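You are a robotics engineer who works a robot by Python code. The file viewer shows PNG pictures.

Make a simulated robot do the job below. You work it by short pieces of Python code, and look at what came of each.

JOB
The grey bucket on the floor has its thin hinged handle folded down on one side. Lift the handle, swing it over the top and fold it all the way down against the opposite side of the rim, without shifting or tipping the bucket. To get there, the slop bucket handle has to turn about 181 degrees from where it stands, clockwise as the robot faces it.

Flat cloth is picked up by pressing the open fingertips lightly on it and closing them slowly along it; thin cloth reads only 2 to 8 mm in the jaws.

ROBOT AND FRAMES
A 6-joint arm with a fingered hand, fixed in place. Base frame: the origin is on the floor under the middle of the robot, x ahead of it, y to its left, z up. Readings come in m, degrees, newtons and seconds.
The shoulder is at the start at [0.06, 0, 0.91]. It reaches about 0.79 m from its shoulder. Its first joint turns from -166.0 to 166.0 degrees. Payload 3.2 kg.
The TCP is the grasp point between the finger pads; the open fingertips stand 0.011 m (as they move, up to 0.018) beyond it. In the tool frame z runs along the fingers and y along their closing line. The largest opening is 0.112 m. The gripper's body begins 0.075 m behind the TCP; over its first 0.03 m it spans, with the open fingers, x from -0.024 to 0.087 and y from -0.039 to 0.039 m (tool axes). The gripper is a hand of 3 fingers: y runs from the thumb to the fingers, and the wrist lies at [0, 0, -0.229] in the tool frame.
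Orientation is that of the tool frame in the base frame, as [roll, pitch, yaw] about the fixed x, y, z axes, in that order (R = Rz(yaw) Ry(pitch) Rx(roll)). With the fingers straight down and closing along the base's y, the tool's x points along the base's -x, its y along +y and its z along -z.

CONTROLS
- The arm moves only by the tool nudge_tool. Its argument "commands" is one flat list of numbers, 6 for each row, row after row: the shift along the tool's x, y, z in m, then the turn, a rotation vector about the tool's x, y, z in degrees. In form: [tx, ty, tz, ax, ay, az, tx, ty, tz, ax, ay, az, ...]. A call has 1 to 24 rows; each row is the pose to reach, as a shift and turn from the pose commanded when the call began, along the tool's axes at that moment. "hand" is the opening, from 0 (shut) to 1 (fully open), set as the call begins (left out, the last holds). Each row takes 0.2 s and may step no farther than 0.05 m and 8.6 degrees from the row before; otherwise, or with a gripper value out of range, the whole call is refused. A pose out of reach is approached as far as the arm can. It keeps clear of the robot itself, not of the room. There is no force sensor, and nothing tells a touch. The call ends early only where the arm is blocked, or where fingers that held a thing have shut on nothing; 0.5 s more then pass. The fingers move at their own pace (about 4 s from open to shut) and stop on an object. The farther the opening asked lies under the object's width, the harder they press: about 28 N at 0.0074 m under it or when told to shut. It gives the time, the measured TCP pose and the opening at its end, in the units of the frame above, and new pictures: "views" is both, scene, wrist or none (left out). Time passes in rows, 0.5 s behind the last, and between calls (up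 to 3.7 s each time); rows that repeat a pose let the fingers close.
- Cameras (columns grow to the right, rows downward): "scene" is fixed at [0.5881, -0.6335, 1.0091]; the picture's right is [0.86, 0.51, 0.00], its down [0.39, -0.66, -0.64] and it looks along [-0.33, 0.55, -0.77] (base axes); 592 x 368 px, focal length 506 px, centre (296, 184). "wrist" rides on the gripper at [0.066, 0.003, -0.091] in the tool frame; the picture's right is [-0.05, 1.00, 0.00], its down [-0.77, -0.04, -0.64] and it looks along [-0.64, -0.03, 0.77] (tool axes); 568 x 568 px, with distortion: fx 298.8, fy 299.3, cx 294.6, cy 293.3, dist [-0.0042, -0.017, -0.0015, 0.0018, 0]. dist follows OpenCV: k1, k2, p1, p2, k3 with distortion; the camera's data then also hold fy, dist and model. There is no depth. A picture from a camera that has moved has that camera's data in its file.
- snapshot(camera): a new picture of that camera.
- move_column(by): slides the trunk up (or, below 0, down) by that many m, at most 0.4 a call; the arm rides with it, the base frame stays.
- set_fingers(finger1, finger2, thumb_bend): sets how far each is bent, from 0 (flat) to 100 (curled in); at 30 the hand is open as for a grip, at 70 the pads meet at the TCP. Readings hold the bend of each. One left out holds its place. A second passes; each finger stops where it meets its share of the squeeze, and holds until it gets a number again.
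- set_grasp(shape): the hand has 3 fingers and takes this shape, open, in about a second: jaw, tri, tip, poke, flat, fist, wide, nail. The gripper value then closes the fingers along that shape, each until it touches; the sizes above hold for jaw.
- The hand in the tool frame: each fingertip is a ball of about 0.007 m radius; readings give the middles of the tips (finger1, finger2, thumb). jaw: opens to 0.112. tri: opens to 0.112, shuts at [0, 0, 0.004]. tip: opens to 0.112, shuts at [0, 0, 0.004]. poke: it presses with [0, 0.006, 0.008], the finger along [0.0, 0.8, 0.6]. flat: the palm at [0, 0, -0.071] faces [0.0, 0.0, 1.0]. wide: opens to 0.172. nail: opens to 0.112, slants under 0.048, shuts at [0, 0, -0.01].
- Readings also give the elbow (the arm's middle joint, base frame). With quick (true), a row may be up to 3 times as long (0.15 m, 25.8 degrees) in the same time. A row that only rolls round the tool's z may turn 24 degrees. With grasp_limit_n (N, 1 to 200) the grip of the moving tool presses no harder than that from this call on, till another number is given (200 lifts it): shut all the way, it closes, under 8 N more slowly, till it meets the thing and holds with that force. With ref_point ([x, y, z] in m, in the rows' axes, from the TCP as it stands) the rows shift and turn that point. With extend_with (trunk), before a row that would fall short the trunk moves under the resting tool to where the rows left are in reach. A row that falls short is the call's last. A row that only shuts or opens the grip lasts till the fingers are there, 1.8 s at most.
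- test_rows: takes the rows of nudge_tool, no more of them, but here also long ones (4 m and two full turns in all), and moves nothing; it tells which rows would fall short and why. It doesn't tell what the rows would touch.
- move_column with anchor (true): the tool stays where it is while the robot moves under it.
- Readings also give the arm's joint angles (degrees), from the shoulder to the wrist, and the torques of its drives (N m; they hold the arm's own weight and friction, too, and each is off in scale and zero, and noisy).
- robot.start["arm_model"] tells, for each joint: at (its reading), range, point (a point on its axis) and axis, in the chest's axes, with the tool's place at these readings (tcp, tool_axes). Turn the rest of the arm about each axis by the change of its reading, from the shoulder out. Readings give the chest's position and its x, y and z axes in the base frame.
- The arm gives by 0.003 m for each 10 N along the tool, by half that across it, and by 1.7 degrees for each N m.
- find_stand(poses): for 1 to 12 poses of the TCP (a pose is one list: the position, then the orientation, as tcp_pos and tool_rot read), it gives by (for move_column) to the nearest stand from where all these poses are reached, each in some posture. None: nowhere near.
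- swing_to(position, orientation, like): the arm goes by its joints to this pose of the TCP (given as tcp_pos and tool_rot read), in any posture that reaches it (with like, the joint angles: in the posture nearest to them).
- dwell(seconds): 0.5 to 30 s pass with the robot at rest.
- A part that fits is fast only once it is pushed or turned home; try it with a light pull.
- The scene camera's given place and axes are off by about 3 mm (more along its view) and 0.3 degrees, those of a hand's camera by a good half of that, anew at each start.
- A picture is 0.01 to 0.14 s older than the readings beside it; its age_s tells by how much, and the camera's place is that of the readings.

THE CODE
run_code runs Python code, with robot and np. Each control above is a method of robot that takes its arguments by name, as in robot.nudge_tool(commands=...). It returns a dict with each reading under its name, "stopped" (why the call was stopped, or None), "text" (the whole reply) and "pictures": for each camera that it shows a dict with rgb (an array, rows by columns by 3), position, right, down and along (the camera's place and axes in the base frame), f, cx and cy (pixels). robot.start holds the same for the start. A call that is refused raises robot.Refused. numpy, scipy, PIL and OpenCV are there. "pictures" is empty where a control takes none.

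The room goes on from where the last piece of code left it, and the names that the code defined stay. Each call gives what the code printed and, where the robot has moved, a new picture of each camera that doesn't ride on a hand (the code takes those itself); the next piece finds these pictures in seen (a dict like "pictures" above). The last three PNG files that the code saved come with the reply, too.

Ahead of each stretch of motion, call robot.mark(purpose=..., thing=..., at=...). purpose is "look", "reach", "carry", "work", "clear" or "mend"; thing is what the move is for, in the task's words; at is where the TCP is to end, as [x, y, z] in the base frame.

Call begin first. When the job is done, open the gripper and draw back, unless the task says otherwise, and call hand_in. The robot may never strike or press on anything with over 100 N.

Request:
begin()

```text
The code runs in /workdir/runs/start0.
t: 0.0
tcp_pos: [0.1035, -0.26, 0.6102]
tool_rot: [179.9, 0.0, -180.0]
width: 0.1118
shape: jaw
bend: [30.0, 30.0, 30.0]
fingertips: [[0.0103, 0.062, 0.0047], [-0.0107, 0.0617, 0.0056], [-0.0001, -0.0635, 0.0043]]
joint angles: [80.5, 43.8, 0.0, 136.2, -44.8, 0.0, -125.7]
joint torques: [0.88, -8.92, -0.67, -0.56, 0.1, 0.23, -0.24]
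elbow: [0.0983, -0.2262, 1.0996]
trunk travel left (down, up): [-0.393, 0.197]
chest position: [0.0002, 0.0, 0.9112]
chest axes: [[1.0, 0.0, 0.0001], [0.0, 1.0, 0.0], [-0.0001, 0.0, 1.0]]
at 0 s; pictures: scene
```

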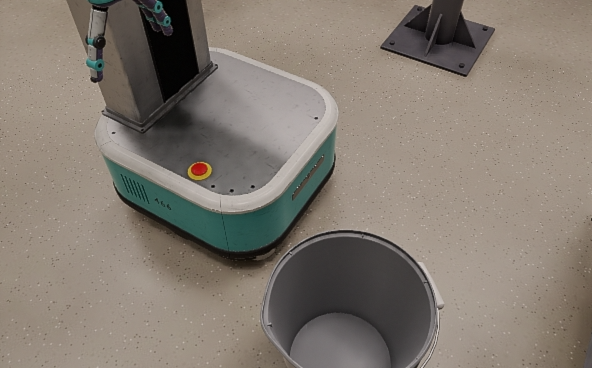

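```python
from PIL import Image
import cv2, json
print({k:v for k,v in robot.start.items() if k not in ('pictures',)})
s=robot.snapshot(camera='scene'); w=robot.snapshot(camera='wrist')
S0=s['pictures']['scene']; W0=w['pictures']['wrist']
for p in (S0,W0): print({k:v for k,v in p.items() if k!='rgb'})
Image.fromarray(S0['rgb']).crop((240,208,480,368)).resize((1440,960),Image.LANCZOS).save('s.png')
Image.fromarray(W0['rgb']).resize((1136,1136),Image.LANCZOS).save('w.png')
```

```text
{'stopped': None, 'text': 't: 0.0\ntcp_pos: [0.1035, -0.26, 0.6102]\ntool_rot: [179.9, 0.0, -180.0]\nwidth: 0.1118\nshape: jaw\nbend: [30.0, 30.0, 30.0]\nfingertips: [[0.0103, 0.062, 0.0047], [-0.0107, 0.0617, 0.0056], [-0.0001, -0.0635, 0.0043]]\njoint angles: [80.5, 43.8, 0.0, 136.2, -44.8, 0.0, -125.7]\njoint torques: [0.88, -8.92, -0.67, -0.56, 0.1, 0.23, -0.24]\nelbow: [0.0983, -0.2262, 1.0996]\ntrunk travel left (down, up): [-0.393, 0.197]\nchest position: [0.0002, 0.0, 0.9112]\nchest axes: [[1.0, 0.0, 0.0001], [0.0, 1.0, 0.0], [-0.0001, 0.0, 1.0]]', 't': 0.0, 'tcp_pos': [0.1035, -0.26, 0.6102], 'tool_rot': [179.9, 0.0, -180.0], 'width': 0.1118, 'shape': 'jaw', 'bend': [30.0, 30.0, 30.0], 'fingertips': [[0.0103, 0.062, 0.0047], [-0.0107, 0.0617, 0.0056], [-0.0001, -0.0635, 0.0043]], 'joint angles': [80.5, 43.8, 0.0, 136.2, -44.8, 0.0, -125.7], 'joint torques': [0.88, -8.92, -0.67, -0.56, 0.1, 0.23, -0.24], 'elbow': [0.0983, -0.2262, 1.0996], 'trunk travel left (down, up)': [-0.393, 0.197], 'chest position': [0.0002, 0.0, 0.9112], 'chest axes': [[1.0, 0.0, 0.0001], [0.0, 1.0, 0.0], [-0.0001, 0.0, 1.0]], 'arm_model': {'at': [80.52, 43.82, 0.0, 136.18, -44.8, 0.0, -125.72], 'range': [[-164.0, 164.0], [-84.0, 118.0], [0.0, 0.0], [2.0, 147.0], [-164.0, 164.0], [-164.0, 164.0], [-172.0, 172.0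]], 'point': [[0.06, 0.0, -0.1522], [0.0601, 0.0, 0.0001], [0.0702, -0.0606, 0.0641], [0.0978, -0.2261, 0.19], [0.1034, -0.2595, 0.1064], [0.1034, -0.2595, -0.0712], [0.1034, -0.2595, -0.1412]], 'axis': [[-0.0001, 0.0, -1.0], [0.9863, 0.1647, -0.0001], [0.0, 0.0, 0.0], [0.9863, 0.1647, -0.0001], [-0.0001, 0.0, -1.0], [0.5055, 0.7031, -0.5002], [-0.0001, 0.0, -1.0]], 'slides': [False, False, False, False, False, False, False], 'tcp': [0.1034, -0.2595, -0.3], 'tool_axes': [[-1.0, 0.0, 0.0001], [0.0, 1.0, 0.0], [-0.0001, 0.0, -1.0]]}}
{'position': array([ 0.5881, -0.6335,  1.0091]), 'right': array([0.8573, 0.5148, 0.    ]), 'down': array([ 0.3939, -0.6559, -0.6439]), 'along': array([-0.3315,  0.552 , -0.7651]), 'f': 505.5, 'cx': 296.0, 'cy': 184.0, 'age_s': 0.035}
{'position': array([ 0.0369, -0.2567,  0.7007]), 'right': array([ 4.560e-02,  9.989e-01, -6.000e-04]), 'down': array([ 0.7714, -0.0349,  0.6354]), 'along': array([ 0.6347, -0.0294, -0.7722]), 'f': 298.8, 'cx': 294.6, 'cy': 293.3, 'fy': 299.3, 'dist': array([-0.0042, -0.017 , -0.0015,  0.0018,  0.    ]), 'model': 'radial', 'age_s': 0.036}
at 0 s; pictures: s.png, w.png
```

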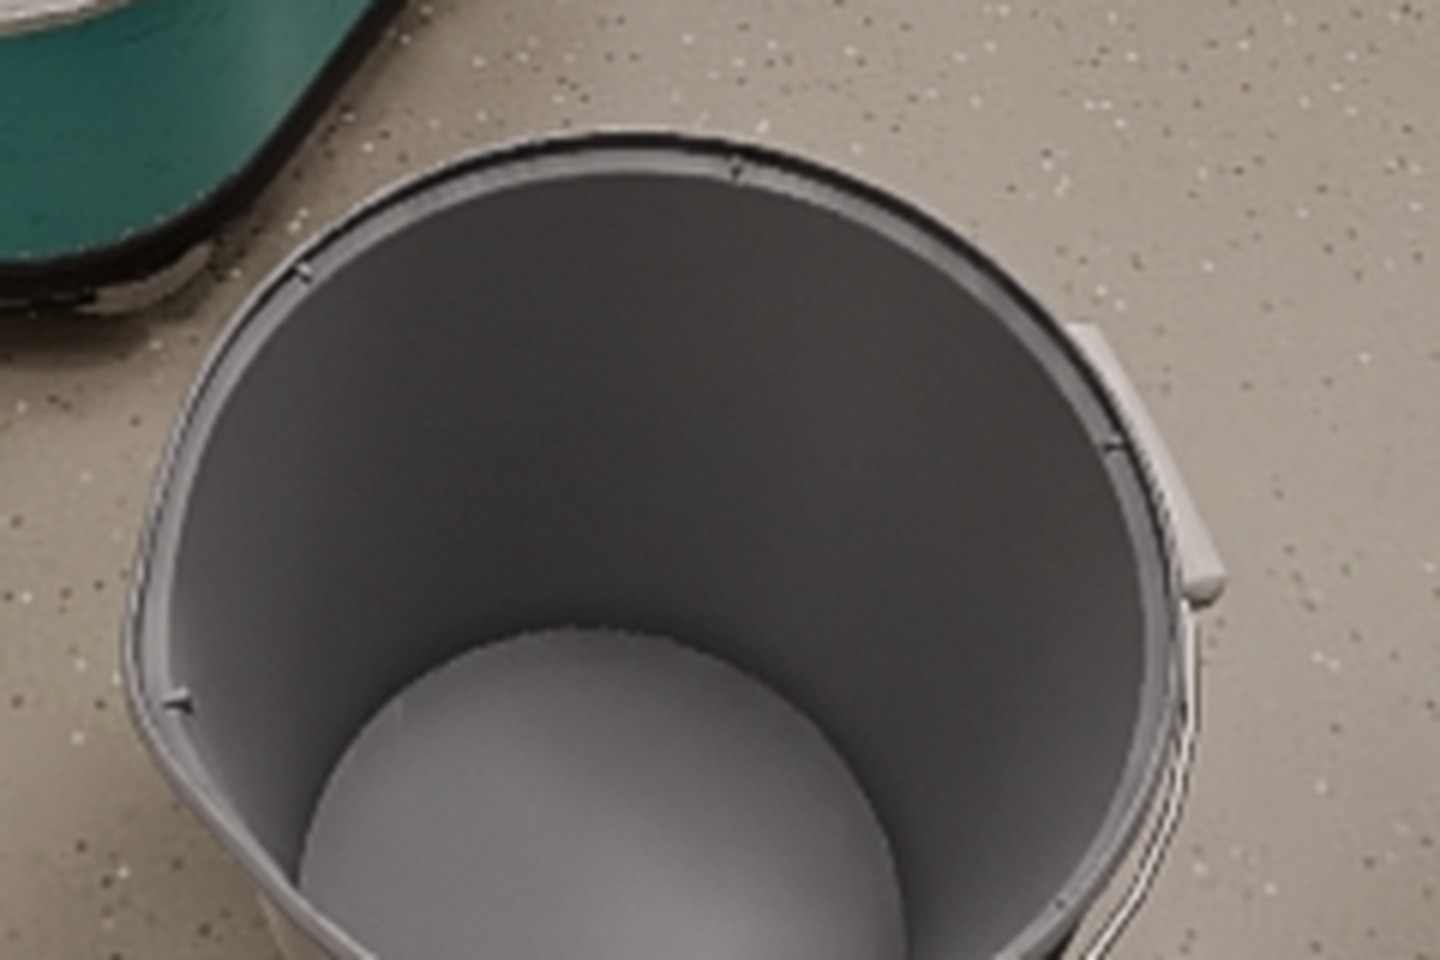

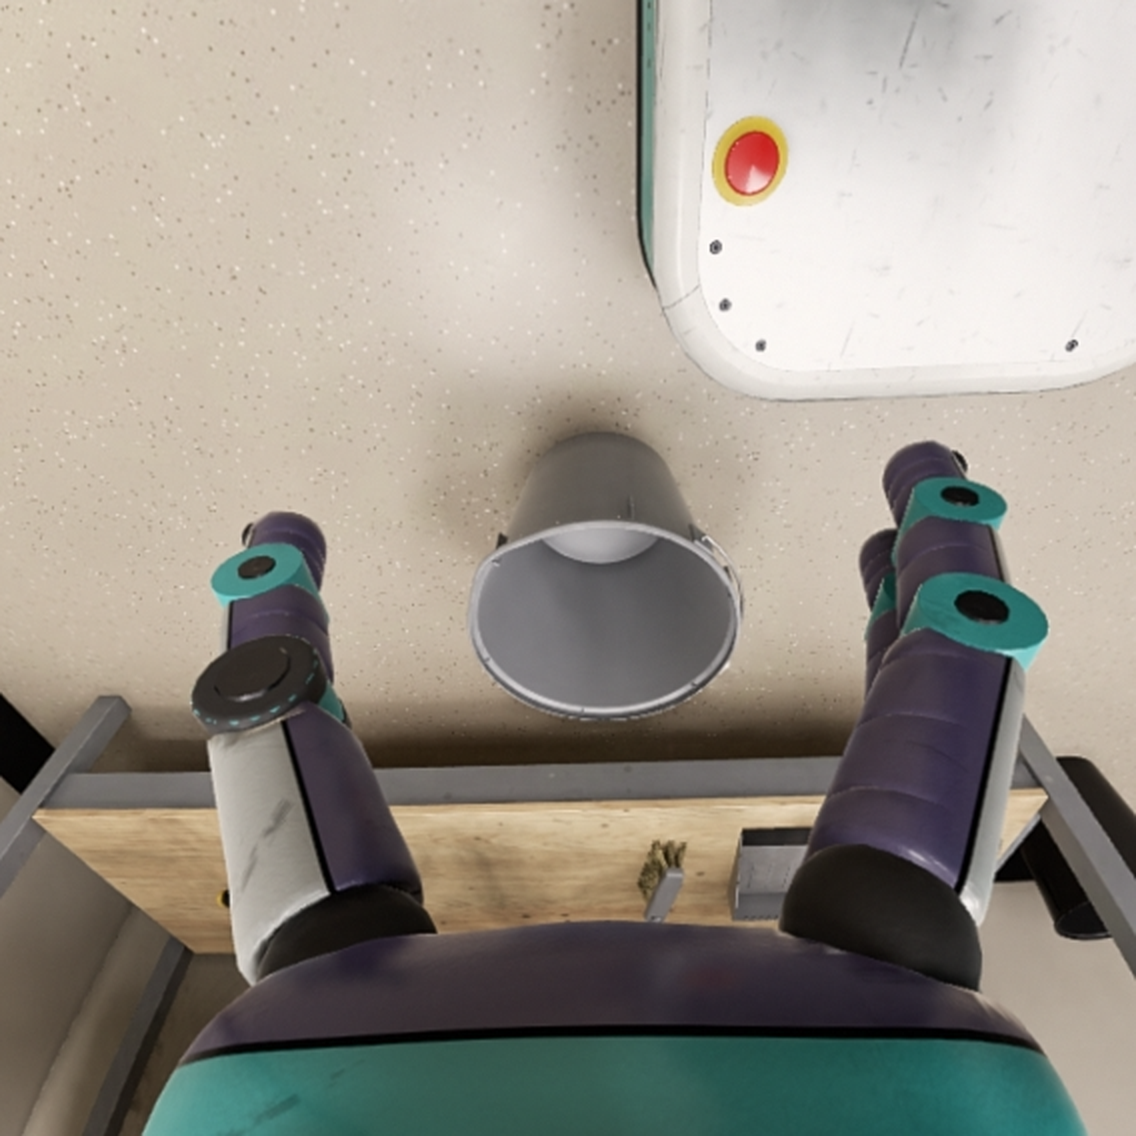

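```python
def avg(cam,n=8):
    ps=[robot.snapshot(camera=cam)['pictures'][cam] for _ in range(n)]
    p=dict(ps[-1]); p['rgb']=np.mean([q['rgb'].astype(float) for q in ps],0).round().astype(np.uint8); return p
S0=avg('scene',4); W0=avg('wrist',4)
def crop(p,box,k,name):
    im=p['rgb'] if isinstance(p,dict) else p
    Image.fromarray(im).crop(box).resize((int((box[2]-box[0])*k),int((box[3]-box[1])*k)),Image.BICUBIC).save(name)
crop(W0,(220,205,390,375),7,'w.png')
crop(S0,(0,0,592,368),2.5,'s.png')
print(robot.snapshot(camera='scene')['text'])
```

```text
taken
at 0 s; pictures: w.png, s.png
```

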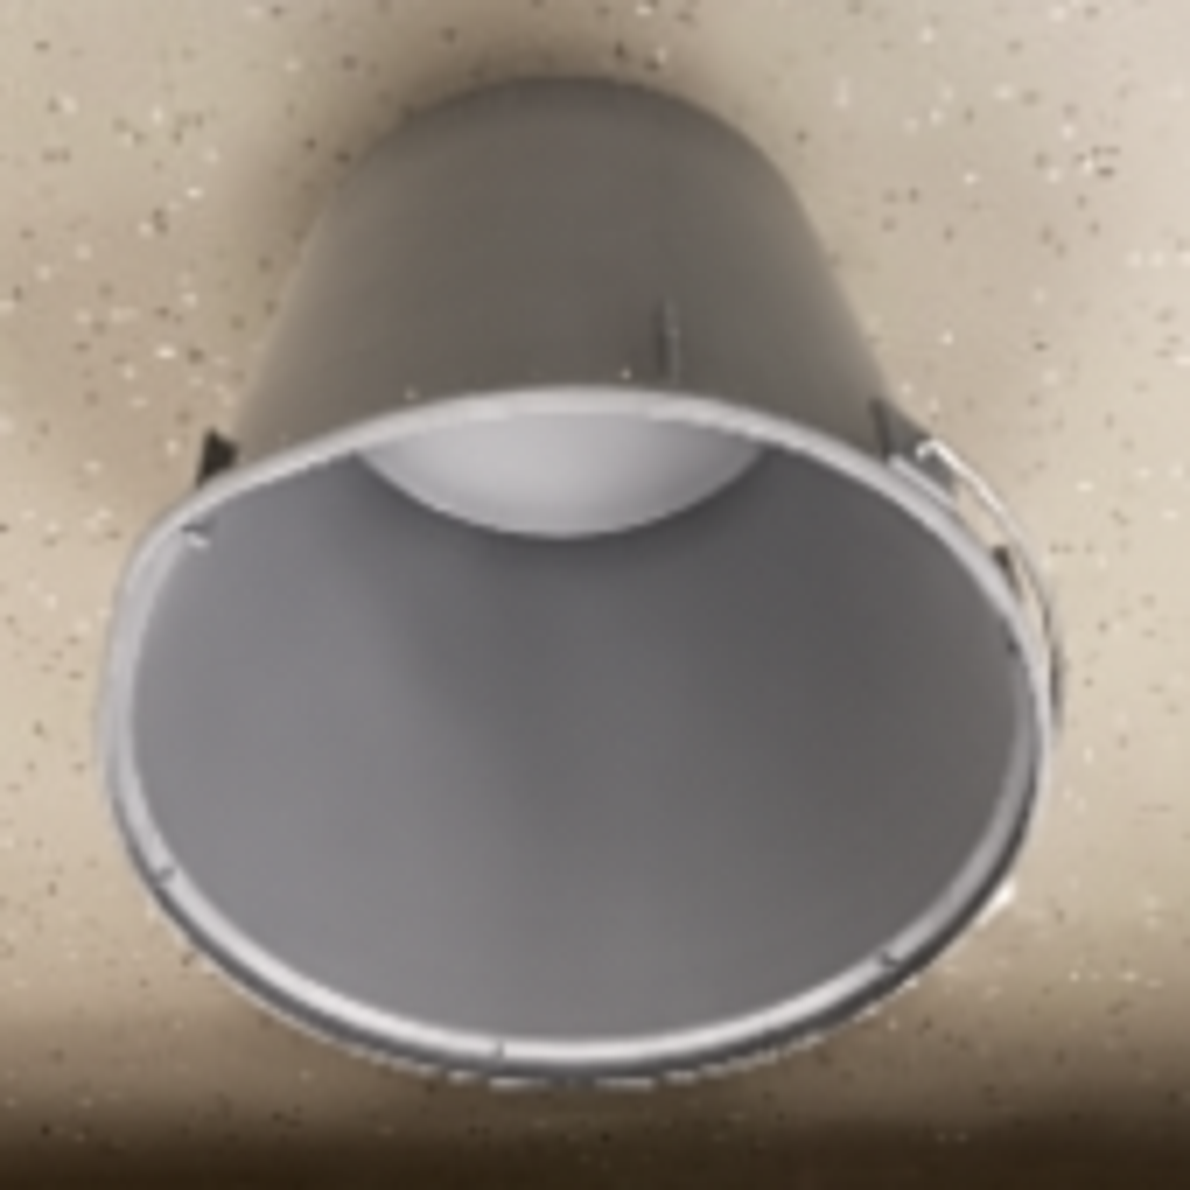

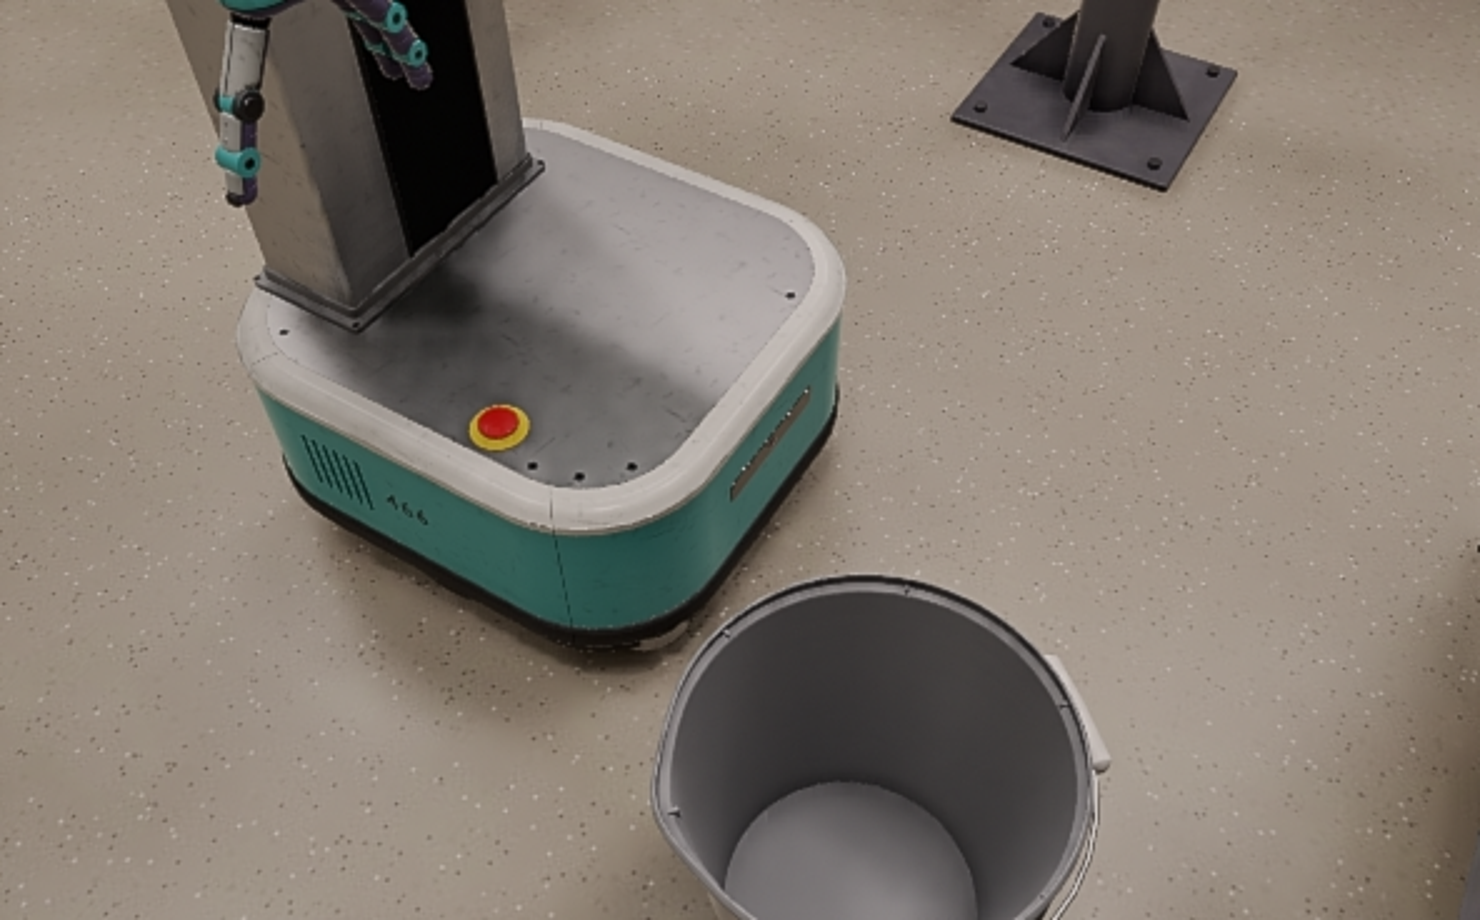

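```python
from scipy.spatial.transform import Rotation as Rot
from scipy.optimize import least_squares
def ray(p,u,v):
    if 'dist' in p:
        K=np.array([[p['f'],0,p['cx']],[0,p['fy'],p['cy']],[0,0,1.]])
        x,y=cv2.undistortPoints(np.array([[[u,v]]],float),K,np.array(p['dist']))[0,0]
    else: x,y=(u-p['cx'])/p['f'],(v-p['cy'])/p['f']
    d=x*np.array(p['right'])+y*np.array(p['down'])+np.array(p['along'])
    return np.array(p['position']),d/np.linalg.norm(d)
def proj(p,X):
    X=np.atleast_2d(X)-p['position']
    c=np.stack([X@p['right'],X@p['down'],X@p['along']],1)
    K=np.array([[p['f'],0,p['cx']],[0,p.get('fy',p['f']),p['cy']],[0,0,1.]])
    return cv2.projectPoints(c,np.zeros(3),np.zeros(3),K,np.array(p.get('dist',np.zeros(5))))[0][:,0]
def tri(rs):
    A=np.zeros((3,3));b=np.zeros(3)
    for o,d in rs:
        M=np.eye(3)-np.outer(d,d);A+=M;b+=M@o
    X=np.linalg.solve(A,b)
    return X,[np.linalg.norm(np.cross(X-o,d)) for o,d in rs]
def onz(p,u,v,z):
    o,d=ray(p,u,v);return o+d*(z-o[2])/d[2]
np.set_printoptions(precision=4,suppress=True)
sc=lambda x,y:(240+x/6-.5,208+y/6-.5)
wc=lambda x,y:(220+x/7-.5,205+y/7-.5)
for n,a,b in [('A',(178,705),(197,535)),('C',(738,170),(1012,645)),('D',(1113,445),(886,962)),('E',(1062,905),(499,1050)),('gripend',(1080,330),(1003,893))]:
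    print(n,tri([ray(S0,*sc(*a)),ray(W0,*wc(*b))]))
```

```text
A (array([ 0.3732, -0.3602,  0.2508]), [np.float64(0.0010356635172334072), np.float64(0.0010356635172335017)])
C (array([ 0.4245, -0.1339,  0.2506]), [np.float64(0.004046408476817754), np.float64(0.004046408476817904)])
D (array([ 0.5561, -0.162 ,  0.2505]), [np.float64(0.002820914602119339), np.float64(0.002820914602119398)])
E (array([ 0.5942, -0.2901,  0.2499]), [np.float64(0.0015264761406510738), np.float64(0.0015264761406510489)])
gripend (array([ 0.5336, -0.1258,  0.2425]), [np.float64(0.002269776936705281), np.float64(0.0022697769367051794)])
at 0 s; pictures: none, as the robot has not moved
```

```python
def rect(p,z,x0=0.28,x1=0.68,y0=-0.46,y1=-0.06,N=1000,name='r.png',grid=0.05):
    # up = +x, left = +y
    xs=np.linspace(x1,x0,N); ys=np.linspace(y1,y0,N)
    Y,X=np.meshgrid(ys,xs)
    P=np.stack([X.ravel(),Y.ravel(),np.full(N*N,z)],1)-p['position']
    a=P@p['along']; x=P@p['right']/a; y=P@p['down']/a
    k1,k2,p1,p2,k3=p.get('dist',np.zeros(5)); r2=x*x+y*y
    xd=x*(1+k1*r2+k2*r2*r2)+2*p1*x*y+p2*(r2+2*x*x); yd=y*(1+k1*r2+k2*r2*r2)+p1*(r2+2*y*y)+2*p2*x*y
    u=(xd*p['f']+p['cx']).reshape(N,N).astype(np.float32); v=(yd*p.get('fy',p['f'])+p['cy']).reshape(N,N).astype(np.float32)
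    im=cv2.remap(p['rgb'],u,v,cv2.INTER_CUBIC)
    for gx in np.arange(np.ceil(x0/grid)*grid,x1,grid):
        for gy in np.arange(np.ceil(y0/grid)*grid,y1,grid):
            c=(int(round((y1-gy)/(y1-y0)*(N-1))),int(round((x1-gx)/(x1-x0)*(N-1))))
            cv2.drawMarker(im,c,(255,0,0),cv2.MARKER_CROSS,8,1)
            cv2.putText(im,f'{gx:.2f},{gy:.2f}',(c[0]+3,c[1]-3),0,0.33,(255,255,0),1)
    Image.fromarray(im).save(name)
rect(S0,0.25,name='rs.png'); rect(W0,0.25,name='rw.png')
```

```text
at 0 s; pictures: rs.png, rw.png
```

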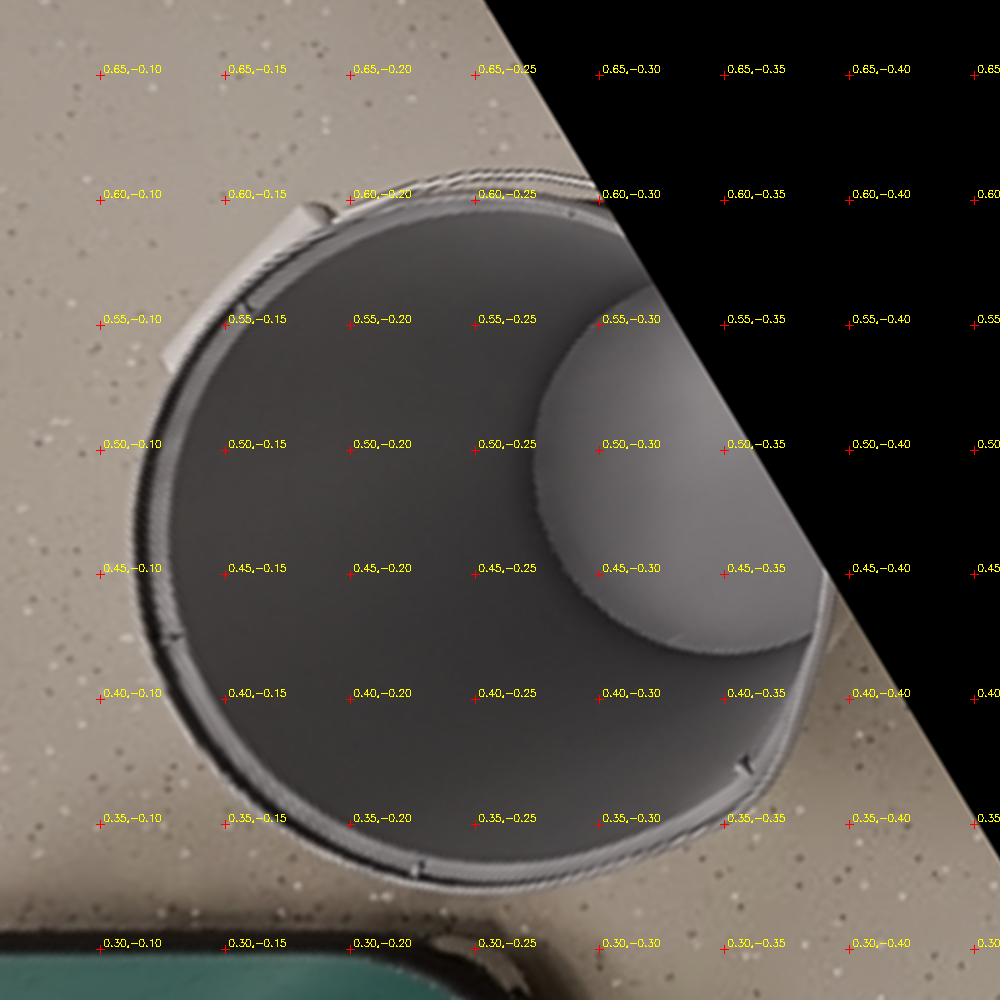

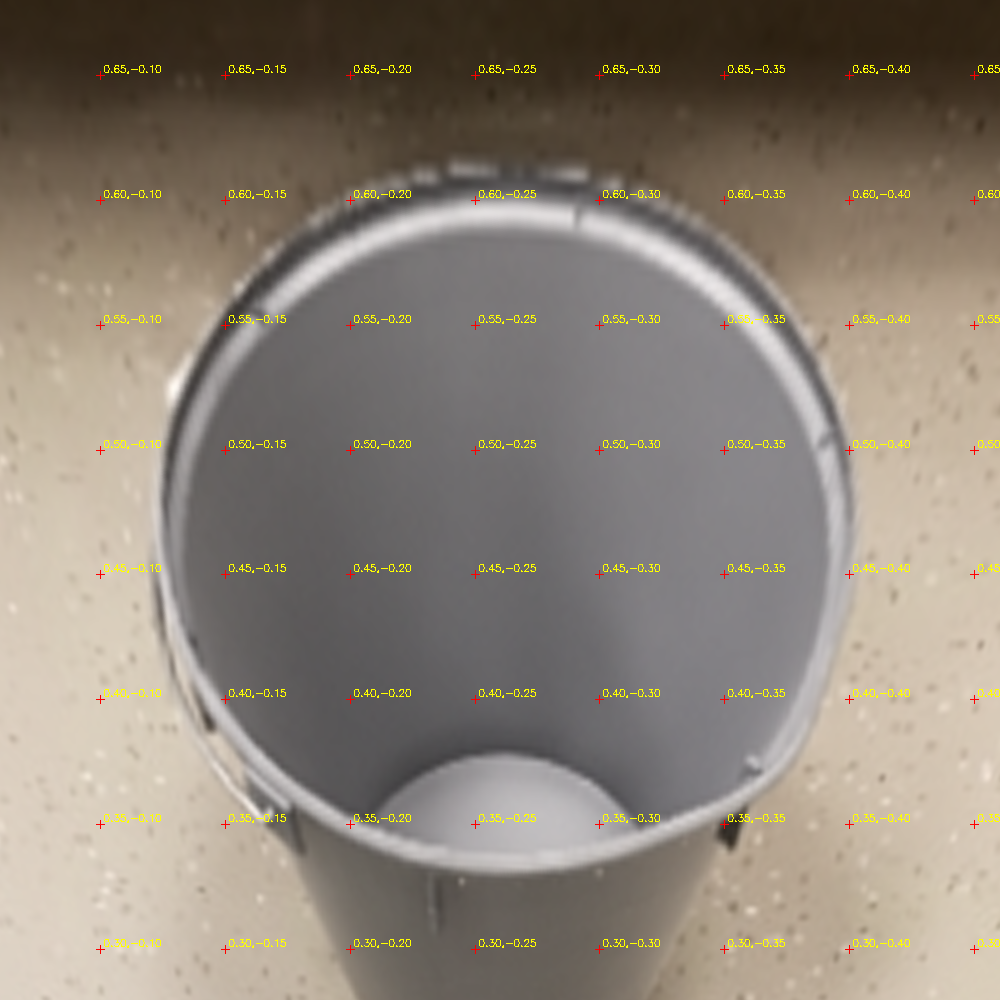

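```python
for n,uv in [('foot a',(97/2,697/2)),('foot b',(122/2,697/2)),('foot c',(131/2,712/2))]:
    print(n,onz(W0,*uv,0))
def onx(p,u,v,x):
    o,d=ray(p,u,v);return o+d*(x-o[0])/d[0]
xf=onz(W0,122/2,697/2,0)[0]
for uv in [(600,765),(600,800),(1020,757),(1045,790),(1025,720),(1130,890)]:
    print(uv,onx(W0,uv[0]/2,uv[1]/2,xf))
ribs=np.array([onz(S0,*sc(*a),0.2505) for a in [(178,705),(303,270),(738,170),(1113,445),(1062,905)]])
print(ribs)
ribw=np.array([onz(W0,*wc(*a),0.2505) for a in [(197,535),(1012,645),(886,962),(499,1050),(165,875)]]);print(ribw)
for z in (0.22,0.225,0.23,0.235,0.24,0.245): print(z,onz(W0,*wc(928,450),z), onz(S0,*sc(1205,587),z), onz(S0,*sc(1078,335),z),onz(W0,*wc(1000,890),z))
# bottom circle
pts=np.array([onz(S0,*sc(*a),0.005) for a in [(302,870),(340,770),(450,665),(600,628),(750,665),(860,770),(905,920)]])
f=least_squares(lambda q:np.hypot(pts[:,0]-q[0],pts[:,1]-q[1])-q[2],[.46,-.26,.1]);print(f.x,f.fun)
print('estop',tri([ray(S0,499/2.5,422/2.5),ray(W0,752/2,163/2)]))
print('screw',tri([ray(S0,632/2.5-.5,467/2.5-.5),ray(W0,761/2-.5,345/2-.5)]))
crop(W0,(0,300,568,568),2.5,'w.png')
```

```text
foot a [ 0.8344 -1.1955  0.    ]
foot b [ 0.8357 -1.1473  0.    ]
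foot c [ 0.8781 -1.1536  0.    ]
(600, 765) [ 0.8357 -0.2769  0.1633]
(600, 800) [ 0.8357 -0.2778  0.2228]
(1020, 757) [0.8357 0.3581 0.1711]
(1045, 790) [0.8357 0.3639 0.2276]
(1025, 720) [0.8357 0.4026 0.1033]
(1130, 890) [0.8357 0.3925 0.3739]
[[ 0.3736 -0.3591  0.2505]
 [ 0.3315 -0.2268  0.2505]
 [ 0.4253 -0.1292  0.2505]
 [ 0.5569 -0.1588  0.2505]
 [ 0.5948 -0.2888  0.2505]]
[[ 0.3728 -0.3611  0.2505]
 [ 0.4217 -0.1377  0.2505]
 [ 0.5537 -0.1646  0.2505]
 [ 0.5922 -0.2913  0.2505]
 [ 0.5034 -0.3902  0.2505]]
0.22 [ 0.3754 -0.1603  0.22  ] [ 0.5948 -0.1688  0.22  ] [ 0.5327 -0.1101  0.22  ] [ 0.5545 -0.1228  0.22  ]
0.225 [ 0.3718 -0.1613  0.225 ] [ 0.5948 -0.1718  0.225 ] [ 0.5331 -0.1134  0.225 ] [ 0.5491 -0.1242  0.225 ]
0.23 [ 0.3683 -0.1623  0.23  ] [ 0.5947 -0.1747  0.23  ] [ 0.5334 -0.1167  0.23  ] [ 0.5437 -0.1255  0.23  ]
0.235 [ 0.3648 -0.1633  0.235 ] [ 0.5947 -0.1777  0.235 ] [ 0.5338 -0.1201  0.235 ] [ 0.5384 -0.1269  0.235 ]
0.24 [ 0.3613 -0.1643  0.24  ] [ 0.5946 -0.1806  0.24  ] [ 0.5341 -0.1234  0.24  ] [ 0.533  -0.1283  0.24  ]
0.245 [ 0.3578 -0.1653  0.245 ] [ 0.5946 -0.1835  0.245 ] [ 0.5345 -0.1267  0.245 ] [ 0.5276 -0.1297  0.245 ]
[ 0.466  -0.2566  0.1014] [ 0.0013 -0.0003 -0.0014 -0.0007  0.0016  0.001  -0.0015]
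estop (array([ 0.0743, -0.1567,  0.2543]), [np.float64(0.002525081034619865), np.float64(0.0025250810346198528)])
screw (array([ 0.1864, -0.1351,  0.2461]), [np.float64(0.00263661966985449), np.float64(0.002636619669854478)])
at 0 s; pictures: w.png
```

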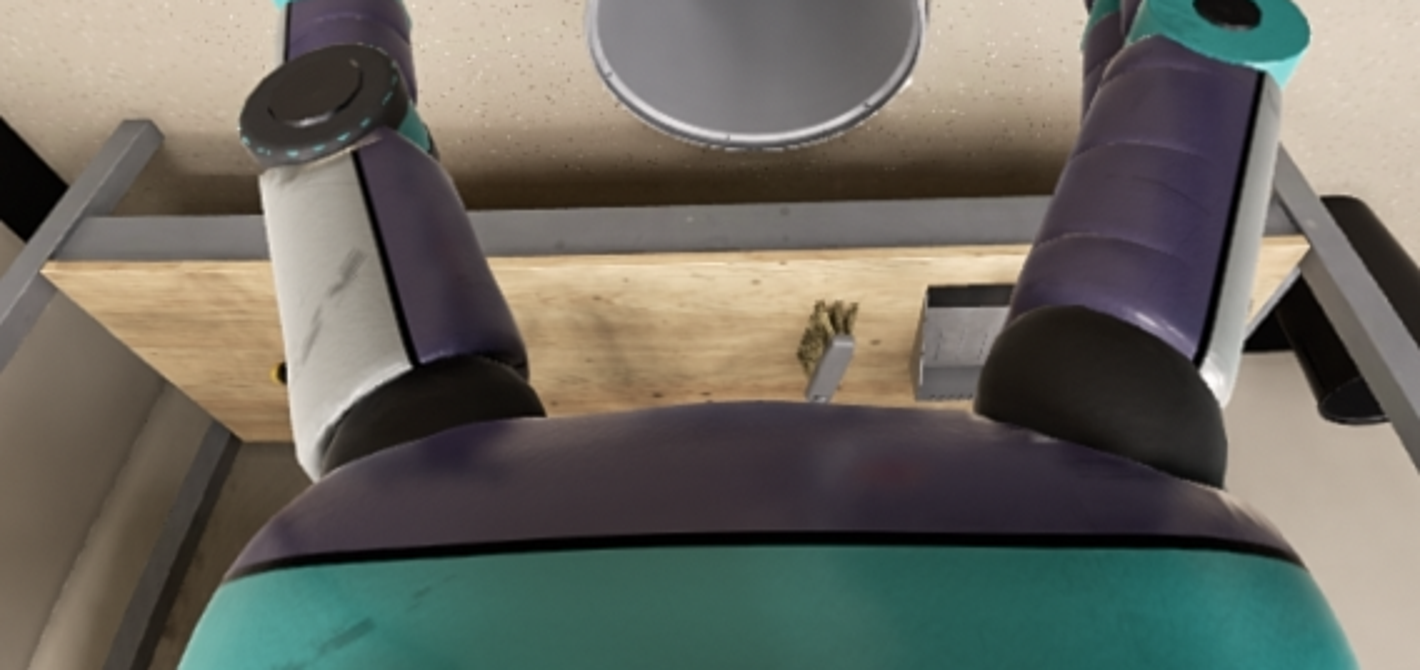

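```python
am=robot.start['arm_model']
AT=np.array(am['at']);PT=np.array(am['point']);AX=np.array(am['axis']);RG=np.array(am['range'])
idx=[0,1,3,4,5,6]
def fk(q,cz):
    R=np.eye(3);t=np.zeros(3);pts=[]
    for i in range(7):
        pts.append(R@PT[i]+t)
        if i==2: continue
        Ri=Rot.from_rotvec(AX[i]/np.linalg.norm(AX[i])*np.radians(q[i]-AT[i])).as_matrix()
        t=R@(PT[i]-Ri@PT[i])+t; R=R@Ri
    c=np.array([0,0,cz])
    return R@np.array(am['tcp'])+t+c, R@np.array(am['tool_axes']).T, np.array(pts)+c
def ik(p,R,q0,cz):
    def f(x):
        q=np.zeros(7);q[idx]=x;pp,RR,_=fk(q,cz)
        return np.r_[pp-p,0.3*Rot.from_matrix(RR@R.T).as_rotvec()]
    s=least_squares(f,np.array(q0)[idx],x_scale=50)
    q=np.zeros(7);q[idx]=s.x;return q,np.linalg.norm(s.fun)
H=np.array([0.4635,-0.260,0.238]);psi=47.;RH=0.148
Z=np.array([0,0,1.])
def EA():
    return np.array([np.cos(np.radians(psi)),np.sin(np.radians(psi)),0]),np.array([-np.sin(np.radians(psi)),np.cos(np.radians(psi)),0])
def u(th): return np.cos(np.radians(th))*EA()[0]+np.sin(np.radians(th))*Z
def Rt(phi,sg=1):
    z=-u(phi);x=sg*EA()[1];return np.stack([x,np.cross(z,x),z],1)
def rpy(R): return Rot.from_matrix(R).as_euler('xyz',degrees=True)
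def Rm(r): return Rot.from_euler('xyz',r,degrees=True).as_matrix()
from scipy.spatial.transform import Slerp
np.set_printoptions(precision=3,suppress=True,linewidth=160)
for cz in (0.911,0.75,0.65,0.55):
    print('cz',cz)
    q=AT.copy();p0,R0,_=fk(q,cz)
    p1=H+RH*u(0);R1=Rt(25)
    sl=Slerp([0,1],Rot.from_matrix([R0,R1]))
    for s in np.linspace(0,1,21)[1:]:
        q,e=ik(p0+(p1-p0)*s,sl(s).as_matrix(),q,cz)
        if round(s*20)%5==0: print(' app',s,q.round(0),round(e,4))
    for th in np.linspace(0,180,37):
        q,e=ik(H+RH*u(th),Rt(25+th*130/180),q,cz)
        if round(th)%30==0: print(' ',th,q.round(0),round(e,4),fk(q,cz)[2][3],fk(q,cz)[2][5])
```

```text
cz 0.911
 app 0.25 [  43.   66.    0.  127. -145.   28.   10.] 0.0
 app 0.5 [ 16.  91.   0.  84. -78.  40. -31.] 0.0
 app 0.75 [  5. 125.   0.  14. -65.  81. -64.] 0.0758
 app 1.0 [  0. 126.   0.  14. -67.  79. -51.] 0.2432
  0.0 [  0. 126.   0.  14. -67.  79. -51.] 0.2432 [ 0.281 -0.002  0.712] [ 0.476 -0.003  0.535]
  30.0 [  6. 120.   0.  14. -56.  73. -56.] 0.1438 [ 0.297 -0.024  0.733] [ 0.507 -0.045  0.575]
  60.0 [ 16. 116.   0.  14. -40.  66. -68.] 0.0539 [ 0.3   -0.069  0.75 ] [ 0.513 -0.131  0.607]
  90.0 [ 33. 115.   0.  14. -16.  59. -96.] 0.0025 [ 0.273 -0.137  0.754] [ 0.461 -0.258  0.616]
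  120.0 [  52.  119.    0.   14.   11.   61. -132.] 0.0176 [ 0.211 -0.191  0.74 ] [ 0.345 -0.36   0.588]
  150.0 [  65.  125.    0.   14.   26.   69. -158.] 0.0897 [ 0.155 -0.203  0.716] [ 0.239 -0.383  0.543]
  180.0 [  71.  131.    0.   14.   34.   76. -171.] 0.1858 [ 0.124 -0.191  0.692] [ 0.181 -0.36   0.498]
cz 0.75
 app 0.25 [  43.   58.    0.  132. -138.   25.    4.] 0.0
 app 0.5 [ 16.  75.   0.  99. -78.  40. -31.] 0.0
 app 0.75 [  5. 116.   0.  14. -70.  98. -77.] 0.0179
 app 1.0 [ -1. 116.   0.  14. -75. 100. -66.] 0.1653
  0.0 [ -1. 116.   0.  14. -75. 100. -66.] 0.1653 [0.312 0.003 0.592] [0.535 0.005 0.451]
  30.0 [  5. 108.   0.  14. -62.  96. -71.] 0.0777 [ 0.33  -0.023  0.627] [ 0.569 -0.044  0.519]
  60.0 [ 16.  96.   0.  25. -44.  83. -78.] 0.0 [ 0.34  -0.079  0.685] [ 0.572 -0.144  0.579]
  90.0 [ 33.  74.   0.  69. -11.  44. -91.] 0.0 [ 0.307 -0.159  0.801] [ 0.463 -0.26   0.615]
  120.0 [  52.   80.    0.   64.   18.   51. -137.] 0.0 [ 0.244 -0.234  0.77 ] [ 0.355 -0.376  0.579]
  150.0 [  66.  111.    0.   14.   13.   91. -157.] 0.0155 [ 0.167 -0.24   0.61 ] [ 0.262 -0.452  0.487]
  180.0 [  73.  121.    0.   14.   24.   96. -171.] 0.0984 [ 0.13  -0.226  0.57 ] [ 0.192 -0.426  0.41 ]
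cz 0.65
 app 0.25 [  43.   52.    0.  135. -132.   23.   -2.] 0.0
 app 0.5 [ 16.  66.   0. 106. -75.  42. -35.] 0.0
 app 0.75 [  5.  97.   0.  39. -69.  94. -71.] 0.0
 app 1.0 [ -1. 109.   0.  14. -82. 114. -77.] 0.1271
  0.0 [ -1. 109.   0.  14. -82. 114. -77.] 0.1271 [0.329 0.005 0.524] [0.568 0.009 0.412]
  30.0 [  5.  99.   0.  14. -69. 110. -82.] 0.0505 [ 0.346 -0.024  0.57 ] [ 0.598 -0.044  0.499]
  60.0 [ 16.  75.   0.  48. -44.  81. -76.] 0.0 [ 0.343 -0.08   0.694] [ 0.572 -0.144  0.579]
  90.0 [ 33.  59.   0.  76. -14.  53. -94.] 0.0 [ 0.287 -0.147  0.774] [ 0.463 -0.26   0.615]
  120.0 [  52.   63.    0.   75.   14.   57. -135.] 0.0 [ 0.233 -0.22   0.752] [ 0.355 -0.376  0.579]
  150.0 [  66.   88.    0.   45.   16.   87. -160.] 0.0 [ 0.181 -0.271  0.629] [ 0.269 -0.469  0.478]
  180.0 [  73.  113.    0.   14.   18.  109. -171.] 0.0542 [ 0.135 -0.247  0.502] [ 0.202 -0.465  0.37 ]
cz 0.55
 app 0.25 [  43.   47.    0.  137. -122.   21.  -11.] 0.0
 app 0.5 [ 16.  57.   0. 111. -71.  44. -42.] 0.0
 app 0.75 [  5.  81.   0.  58. -68.  92. -68.] 0.0
 app 1.0 [ -1. 101.   0.  14. -92. 128. -91.] 0.0978
  0.0 [ -1. 101.   0.  14. -92. 128. -91.] 0.0978 [0.344 0.005 0.461] [0.595 0.01  0.382]
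  30.0 [  5.  90.   0.  14. -77. 124. -95.] 0.0351 [ 0.355 -0.024  0.517] [ 0.616 -0.045  0.487]
  60.0 [  16.   98.    0.  -23.  -84.  152. -133.] 0.0 [ 0.338 -0.078  0.477] [ 0.572 -0.144  0.579]
  90.0 [  33.  103.    0.  -43.  -90.  180. -170.] 0.0108 [ 0.296 -0.152  0.451] [ 0.472 -0.265  0.611]
  120.0 [  52.  109.    0.  -48.  -65.  180. -176.] 0.0027 [ 0.226 -0.211  0.421] [ 0.357 -0.377  0.578]
  150.0 [  66.  113.    0.  -31.  -78.  213. -222.] 0.0 [ 0.166 -0.238  0.405] [ 0.269 -0.469  0.478]
  180.0 [  73.  105.    0.   14.  -84.  237. -267.] 0.0195 [ 0.141 -0.265  0.441] [ 0.213 -0.499  0.345]
at 0 s; pictures: none, as the robot has not moved
```

```python
def Rt(phi,beta):
    a=EA()[1];b=np.radians(beta)
    z=-(np.cos(b)*u(phi)+np.sin(b)*a);x=np.cos(b)*a-np.sin(b)*u(phi)
    return np.stack([x,np.cross(z,x),z],1)
for ph0,ph1,be in ((40,165,32),(35,165,38),(45,160,28)):
    print('case',ph0,ph1,be)
    cz=0.53
    q=AT.copy();p0,R0,_=fk(q,cz)
    p1=H+RH*u(0)+0.07*u(ph0)+0.03*Z;R1=Rt(ph0,be)
    sl=Slerp([0,1],Rot.from_matrix([R0,R1]))
    for s in np.linspace(0,1,41)[1:]:
        q,e=ik(p0+(p1-p0)*s,sl(s).as_matrix(),q,cz)
        if round(s*40)%5==0 or s<.06: print(' app',round(s,3),q.round(0),round(e,4))
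    for th in np.linspace(0,180,37):
        q,e=ik(H+RH*u(th),Rt(ph0+th*(ph1-ph0)/180,be),q,cz)
        if round(th)%30==0: print(' ',th,q.round(0),round(e,4),fk(q,cz)[2][3],fk(q,cz)[2][5])
poses=[list(H+RH*u(th))+list(rpy(Rt(40+th*125/180,32))) for th in range(0,181,30)]
print(robot.find_stand(poses=[[float(x) for x in p] for p in poses])['text'])
# finger geometry
R0=Rm(robot.start['tool_rot']);p0=np.array(robot.start['tcp_pos'])
for uv in [(982,606),(959,496),(255,668),(256,567)]:
    X=onx(W0,uv[0]/2-.5,uv[1]/2-.5,p0[0]-(0.020 if uv[0]>500 else 0.010));print(R0.T@(X-p0))
for uv in [(655,200),(665,310),(700,365),(780,398),(900,398)]: print('base',onz(W0,uv[0]/2,uv[1]/2,0.235))
```

```text
case 40 165 32
 app 0.025 [  78.   43.    0.  138. -179.    3.   11.] 0.0
 app 0.05 [  75.   43.    0.  139. -178.    6.   12.] 0.0
 app 0.125 [  65.   41.    0.  143. -172.   13.   15.] 0.0
 app 0.25 [  46.   40.    0.  144. -156.   20.   16.] 0.0
 app 0.375 [  29.   40.    0.  139. -129.   25.    7.] 0.0
 app 0.5 [  15.   42.    0.  129. -101.   31.   -9.] 0.0
 app 0.625 [  6.  47.   0. 115. -85.  43. -23.] 0.0
 app 0.75 [ -1.  55.   0.  96. -78.  59. -34.] 0.0
 app 0.875 [ -5.  66.   0.  71. -78.  78. -48.] 0.0
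 app 1.0 [ -8.  93.   0.  14. -90. 109. -81.] 0.0046
  0.0 [ -4.  88.   0.  42. -86.  89. -54.] 0.0 [0.356 0.023 0.504] [0.577 0.04  0.363]
  30.0 [  2.  58.   0.  80. -75.  59. -29.] 0.0 [ 0.33  -0.008  0.656] [ 0.527 -0.014  0.481]
  60.0 [ 15.  38.   0. 104. -68.  28. -18.] 0.0 [ 0.262 -0.054  0.742] [ 0.444 -0.103  0.558]
  90.0 [  36.   30.    0.  115.   76.    8. -157.] 0.0 [ 0.203 -0.104  0.77 ] [ 0.346 -0.208  0.575]
  120.0 [  58.   38.    0.  113.   79.   42. -187.] 0.0 [ 0.17  -0.178  0.742] [ 0.252 -0.309  0.528]
  150.0 [  73.   59.    0.   98.   65.   70. -194.] 0.0 [ 0.141 -0.259  0.653] [ 0.18  -0.386  0.426]
  180.0 [  78.   86.    0.   70.   54.   95. -193.] 0.0 [ 0.119 -0.291  0.515] [ 0.146 -0.423  0.288]
case 35 165 38
 app 0.025 [  78.   43.    0.  138. -180.    3.   12.] 0.0
 app 0.05 [  75.   43.    0.  140. -179.    6.   13.] 0.0
 app 0.125 [  65.   41.    0.  144. -175.   15.   15.] 0.0
 app 0.25 [  45.   41.    0.  145. -160.   24.   18.] 0.0
 app 0.375 [  27.   41.    0.  141. -136.   29.   12.] 0.0
 app 0.5 [  13.   44.    0.  131. -110.   35.   -2.] 0.0
 app 0.625 [  3.  49.   0. 117. -93.  46. -16.] 0.0
 app 0.75 [ -3.  57.   0.  98. -86.  61. -29.] 0.0
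 app 0.875 [ -7.  68.   0.  73. -86.  79. -44.] 0.0
 app 1.0 [-10.  96.   0.  14. -96. 108. -80.] 0.0007
  0.0 [ -6. 119.   0. -18. -98. 109. -90.] 0.0 [0.301 0.025 0.357] [0.562 0.052 0.341]
  30.0 [  -0.  124.    0.  -56.  -88.  118. -110.] 0.0 [0.285 0.001 0.335] [0.515 0.002 0.463]
  60.0 [  12.  125.    0.  -80.  -74.  130. -124.] 0.0 [ 0.279 -0.048  0.334] [ 0.436 -0.083  0.543]
  90.0 [  34.  126.    0.  -92.  -49.  136. -127.] 0.0 [ 0.241 -0.122  0.328] [ 0.339 -0.187  0.564]
  120.0 [  57.  133.    0.  -91.   -9.  124. -118.] 0.0 [ 0.164 -0.162  0.303] [ 0.245 -0.287  0.52 ]
  150.0 [  73.  141.    0.  -76.   23.  109. -121.] 0.0 [ 0.108 -0.151  0.278] [ 0.174 -0.363  0.42 ]
  180.0 [  79.  144.    0.  -50.   46.  104. -135.] 0.0 [ 0.089 -0.142  0.27 ] [ 0.141 -0.4    0.285]
case 45 160 28
 app 0.025 [  78.   43.    0.  138. -179.    3.   11.] 0.0
 app 0.05 [  75.   43.    0.  139. -177.    5.   12.] 0.0
 app 0.125 [  65.   41.    0.  142. -171.   11.   14.] 0.0
 app 0.25 [  47.   39.    0.  143. -153.   17.   15.] 0.0
 app 0.375 [  30.   39.    0.  138. -123.   21.    3.] 0.0
 app 0.5 [ 17.  41.   0. 129. -94.  28. -14.] 0.0
 app 0.625 [  8.  46.   0. 115. -78.  41. -27.] 0.0
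 app 0.75 [  1.  53.   0.  96. -72.  56. -37.] 0.0
 app 0.875 [ -3.  64.   0.  72. -73.  75. -49.] 0.0
 app 1.0 [ -6.  91.   0.  14. -85. 110. -81.] 0.003
  0.0 [ -3.  86.   0.  42. -79.  87. -55.] 0.0 [0.357 0.015 0.515] [0.583 0.026 0.381]
  30.0 [  3.  58.   0.  79. -67.  57. -35.] 0.0 [ 0.328 -0.016  0.659] [ 0.532 -0.029  0.494]
  60.0 [ 16.  38.   0. 100. -53.  29. -34.] 0.0 [ 0.262 -0.06   0.741] [ 0.451 -0.115  0.567]
  90.0 [  37.   30.    0.  111.   39.   13. -124.] 0.0 [ 0.204 -0.107  0.768] [ 0.355 -0.219  0.583]
  120.0 [  58.   38.    0.  110.   68.   41. -176.] 0.0 [ 0.172 -0.177  0.741] [ 0.262 -0.318  0.538]
  150.0 [  72.   58.    0.   95.   60.   68. -188.] 0.0 [ 0.144 -0.255  0.658] [ 0.191 -0.395  0.44 ]
  180.0 [  78.   84.    0.   69.   50.   91. -190.] 0.0 [ 0.123 -0.291  0.526] [ 0.155 -0.434  0.307]
by: None
[ 0.02   0.046 -0.04 ]
[ 0.02   0.054 -0.016]
[ 0.01  -0.044 -0.036]
[ 0.01  -0.054 -0.014]
base [ 0.092 -0.216  0.235]
base [ 0.161 -0.207  0.235]
base [ 0.202 -0.179  0.235]
base [ 0.232 -0.113  0.235]
base [ 0.236 -0.017  0.235]
at 0 s; pictures: scene
```

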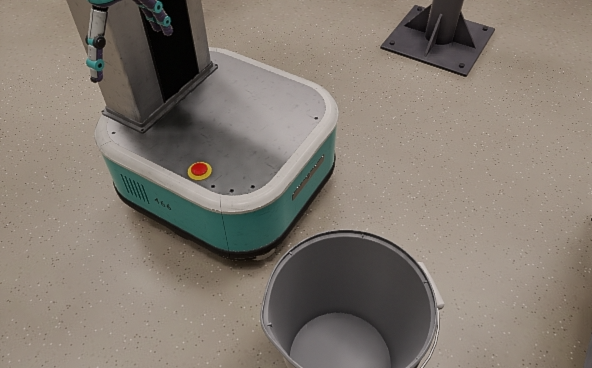

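```python
def ik(p,R,q0,cz):
    def f(x):
        q=np.zeros(7);q[idx]=x;pp,RR,_=fk(q,cz)
        return np.r_[pp-p,0.3*Rot.from_matrix(RR@R.T).as_rotvec()]
    x0=np.array(q0,float)[idx];x0[2]=max(x0[2],20)
    s=least_squares(f,x0,x_scale=50,bounds=([-999,-999,14,-999,-999,-999],999))
    q=np.zeros(7);q[idx]=s.x;return q,np.linalg.norm(s.fun)
def P6(p,R): return [float(x) for x in list(p)+list(rpy(R))]
for p in poses: print(np.round(p,2),robot.find_stand(poses=[[float(x) for x in p]])['text'])
FL=np.diag([-1,-1,1.])
rng=np.random.default_rng(0)
for sg in (1,-1):
    F=np.eye(3) if sg>0 else FL
    sols=[]
    for k in range(14):
        q,e=ik(H+RH*u(0),Rt(42,34)@F,[0,80,0,50,*rng.uniform(-160,160,3)],0.53)
        q=(q+180)%360-180
        if e<1e-4 and not any(np.abs(q-s).max()<2 for s in sols): sols.append(q)
    for q in sols:
        print('sg',sg)
        for th in np.linspace(0,180,37):
            be=np.interp(th,[0,90,180],[34,8,15])
            q,e=ik(H+RH*u(th),Rt(42+th*(150-42)/180,be)@F,q,0.53)
            if round(th)%30==0: print(' ',th,q.round(0),round(e,4))
```

```text
[   0.56   -0.15    0.24 -125.44   19.91  162.58] by: None
[   0.55   -0.17    0.31 -146.65   27.56  153.94] by: -0.3
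[   0.51   -0.21    0.37 -170.2    31.62  142.17] by: -0.2
[  0.46  -0.26   0.39 165.35  31.16 129.3 ] by: -0.1
[  0.41  -0.31   0.37 142.2   26.28 118.05] by: -0.2
[  0.38  -0.35   0.31 121.48  18.07 110.13] by: -0.3
[  0.36  -0.37   0.24 102.8    7.88 105.89] by: None
sg 1
  0.0 [  -4.   85.    0.   49.  143.  -84. -178.] 0.0
  30.0 [   3.   61.    0.   72.  150.  -66. -188.] 0.0
  60.0 [  16.   44.    0.   85.  167.  -51. -214.] 0.0
  90.0 [  35.   39.    0.   87.  201.  -53. -252.] 0.0
  120.0 [  54.   42.    0.   91.  230.  -54. -289.] 0.0
  150.0 [  68.   58.    0.   81.  252.  -70. -306.] 0.0
  180.0 [  75.   83.    0.   59.  268.  -90. -304.] 0.0
sg 1
  0.0 [ -4.  85.   0.  49. -86.  84. -47.] 0.0
  30.0 [  3.  61.   0.  72. -66.  66. -43.] 0.0
  60.0 [ 16.  44.   0.  85. -40.  51. -61.] 0.0
  90.0 [  35.   39.    0.   87.   -7.   53. -100.] 0.0
  120.0 [  54.   42.    0.   91.   22.   54. -138.] 0.0
  150.0 [  68.   58.    0.   81.   33.   70. -165.] 0.0
  180.0 [  75.   83.    0.   59.   34.   90. -177.] 0.0
sg -1
  0.0 [ -4.  85.   0.  49. 143. -84.   2.] 0.0
  30.0 [  3.  61.   0.  72. 150. -66.  -8.] 0.0
  60.0 [ 16.  44.   0.  85. 167. -51. -34.] 0.0
  90.0 [ 35.  39.   0.  87. 201. -53. -72.] 0.0
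  120.0 [  54.   42.    0.   91.  230.  -54. -109.] 0.0
  150.0 [  68.   58.    0.   81.  252.  -70. -126.] 0.0
  180.0 [  75.   83.    0.   59.  268.  -90. -124.] 0.0
sg -1
  0.0 [ -4.  85.   0.  49. -86.  84. 133.] 0.0
  30.0 [  3.  61.   0.  72. -66.  66. 137.] 0.0
  60.0 [ 16.  44.   0.  85. -40.  51. 119.] 0.0
  90.0 [35. 39.  0. 87. -7. 53. 80.] 0.0
  120.0 [54. 42.  0. 91. 22. 54. 42.] 0.0
  150.0 [68. 58.  0. 81. 33. 70. 15.] 0.0
  180.0 [75. 83.  0. 59. 34. 90.  3.] 0.0
at 0 s; pictures: scene
```

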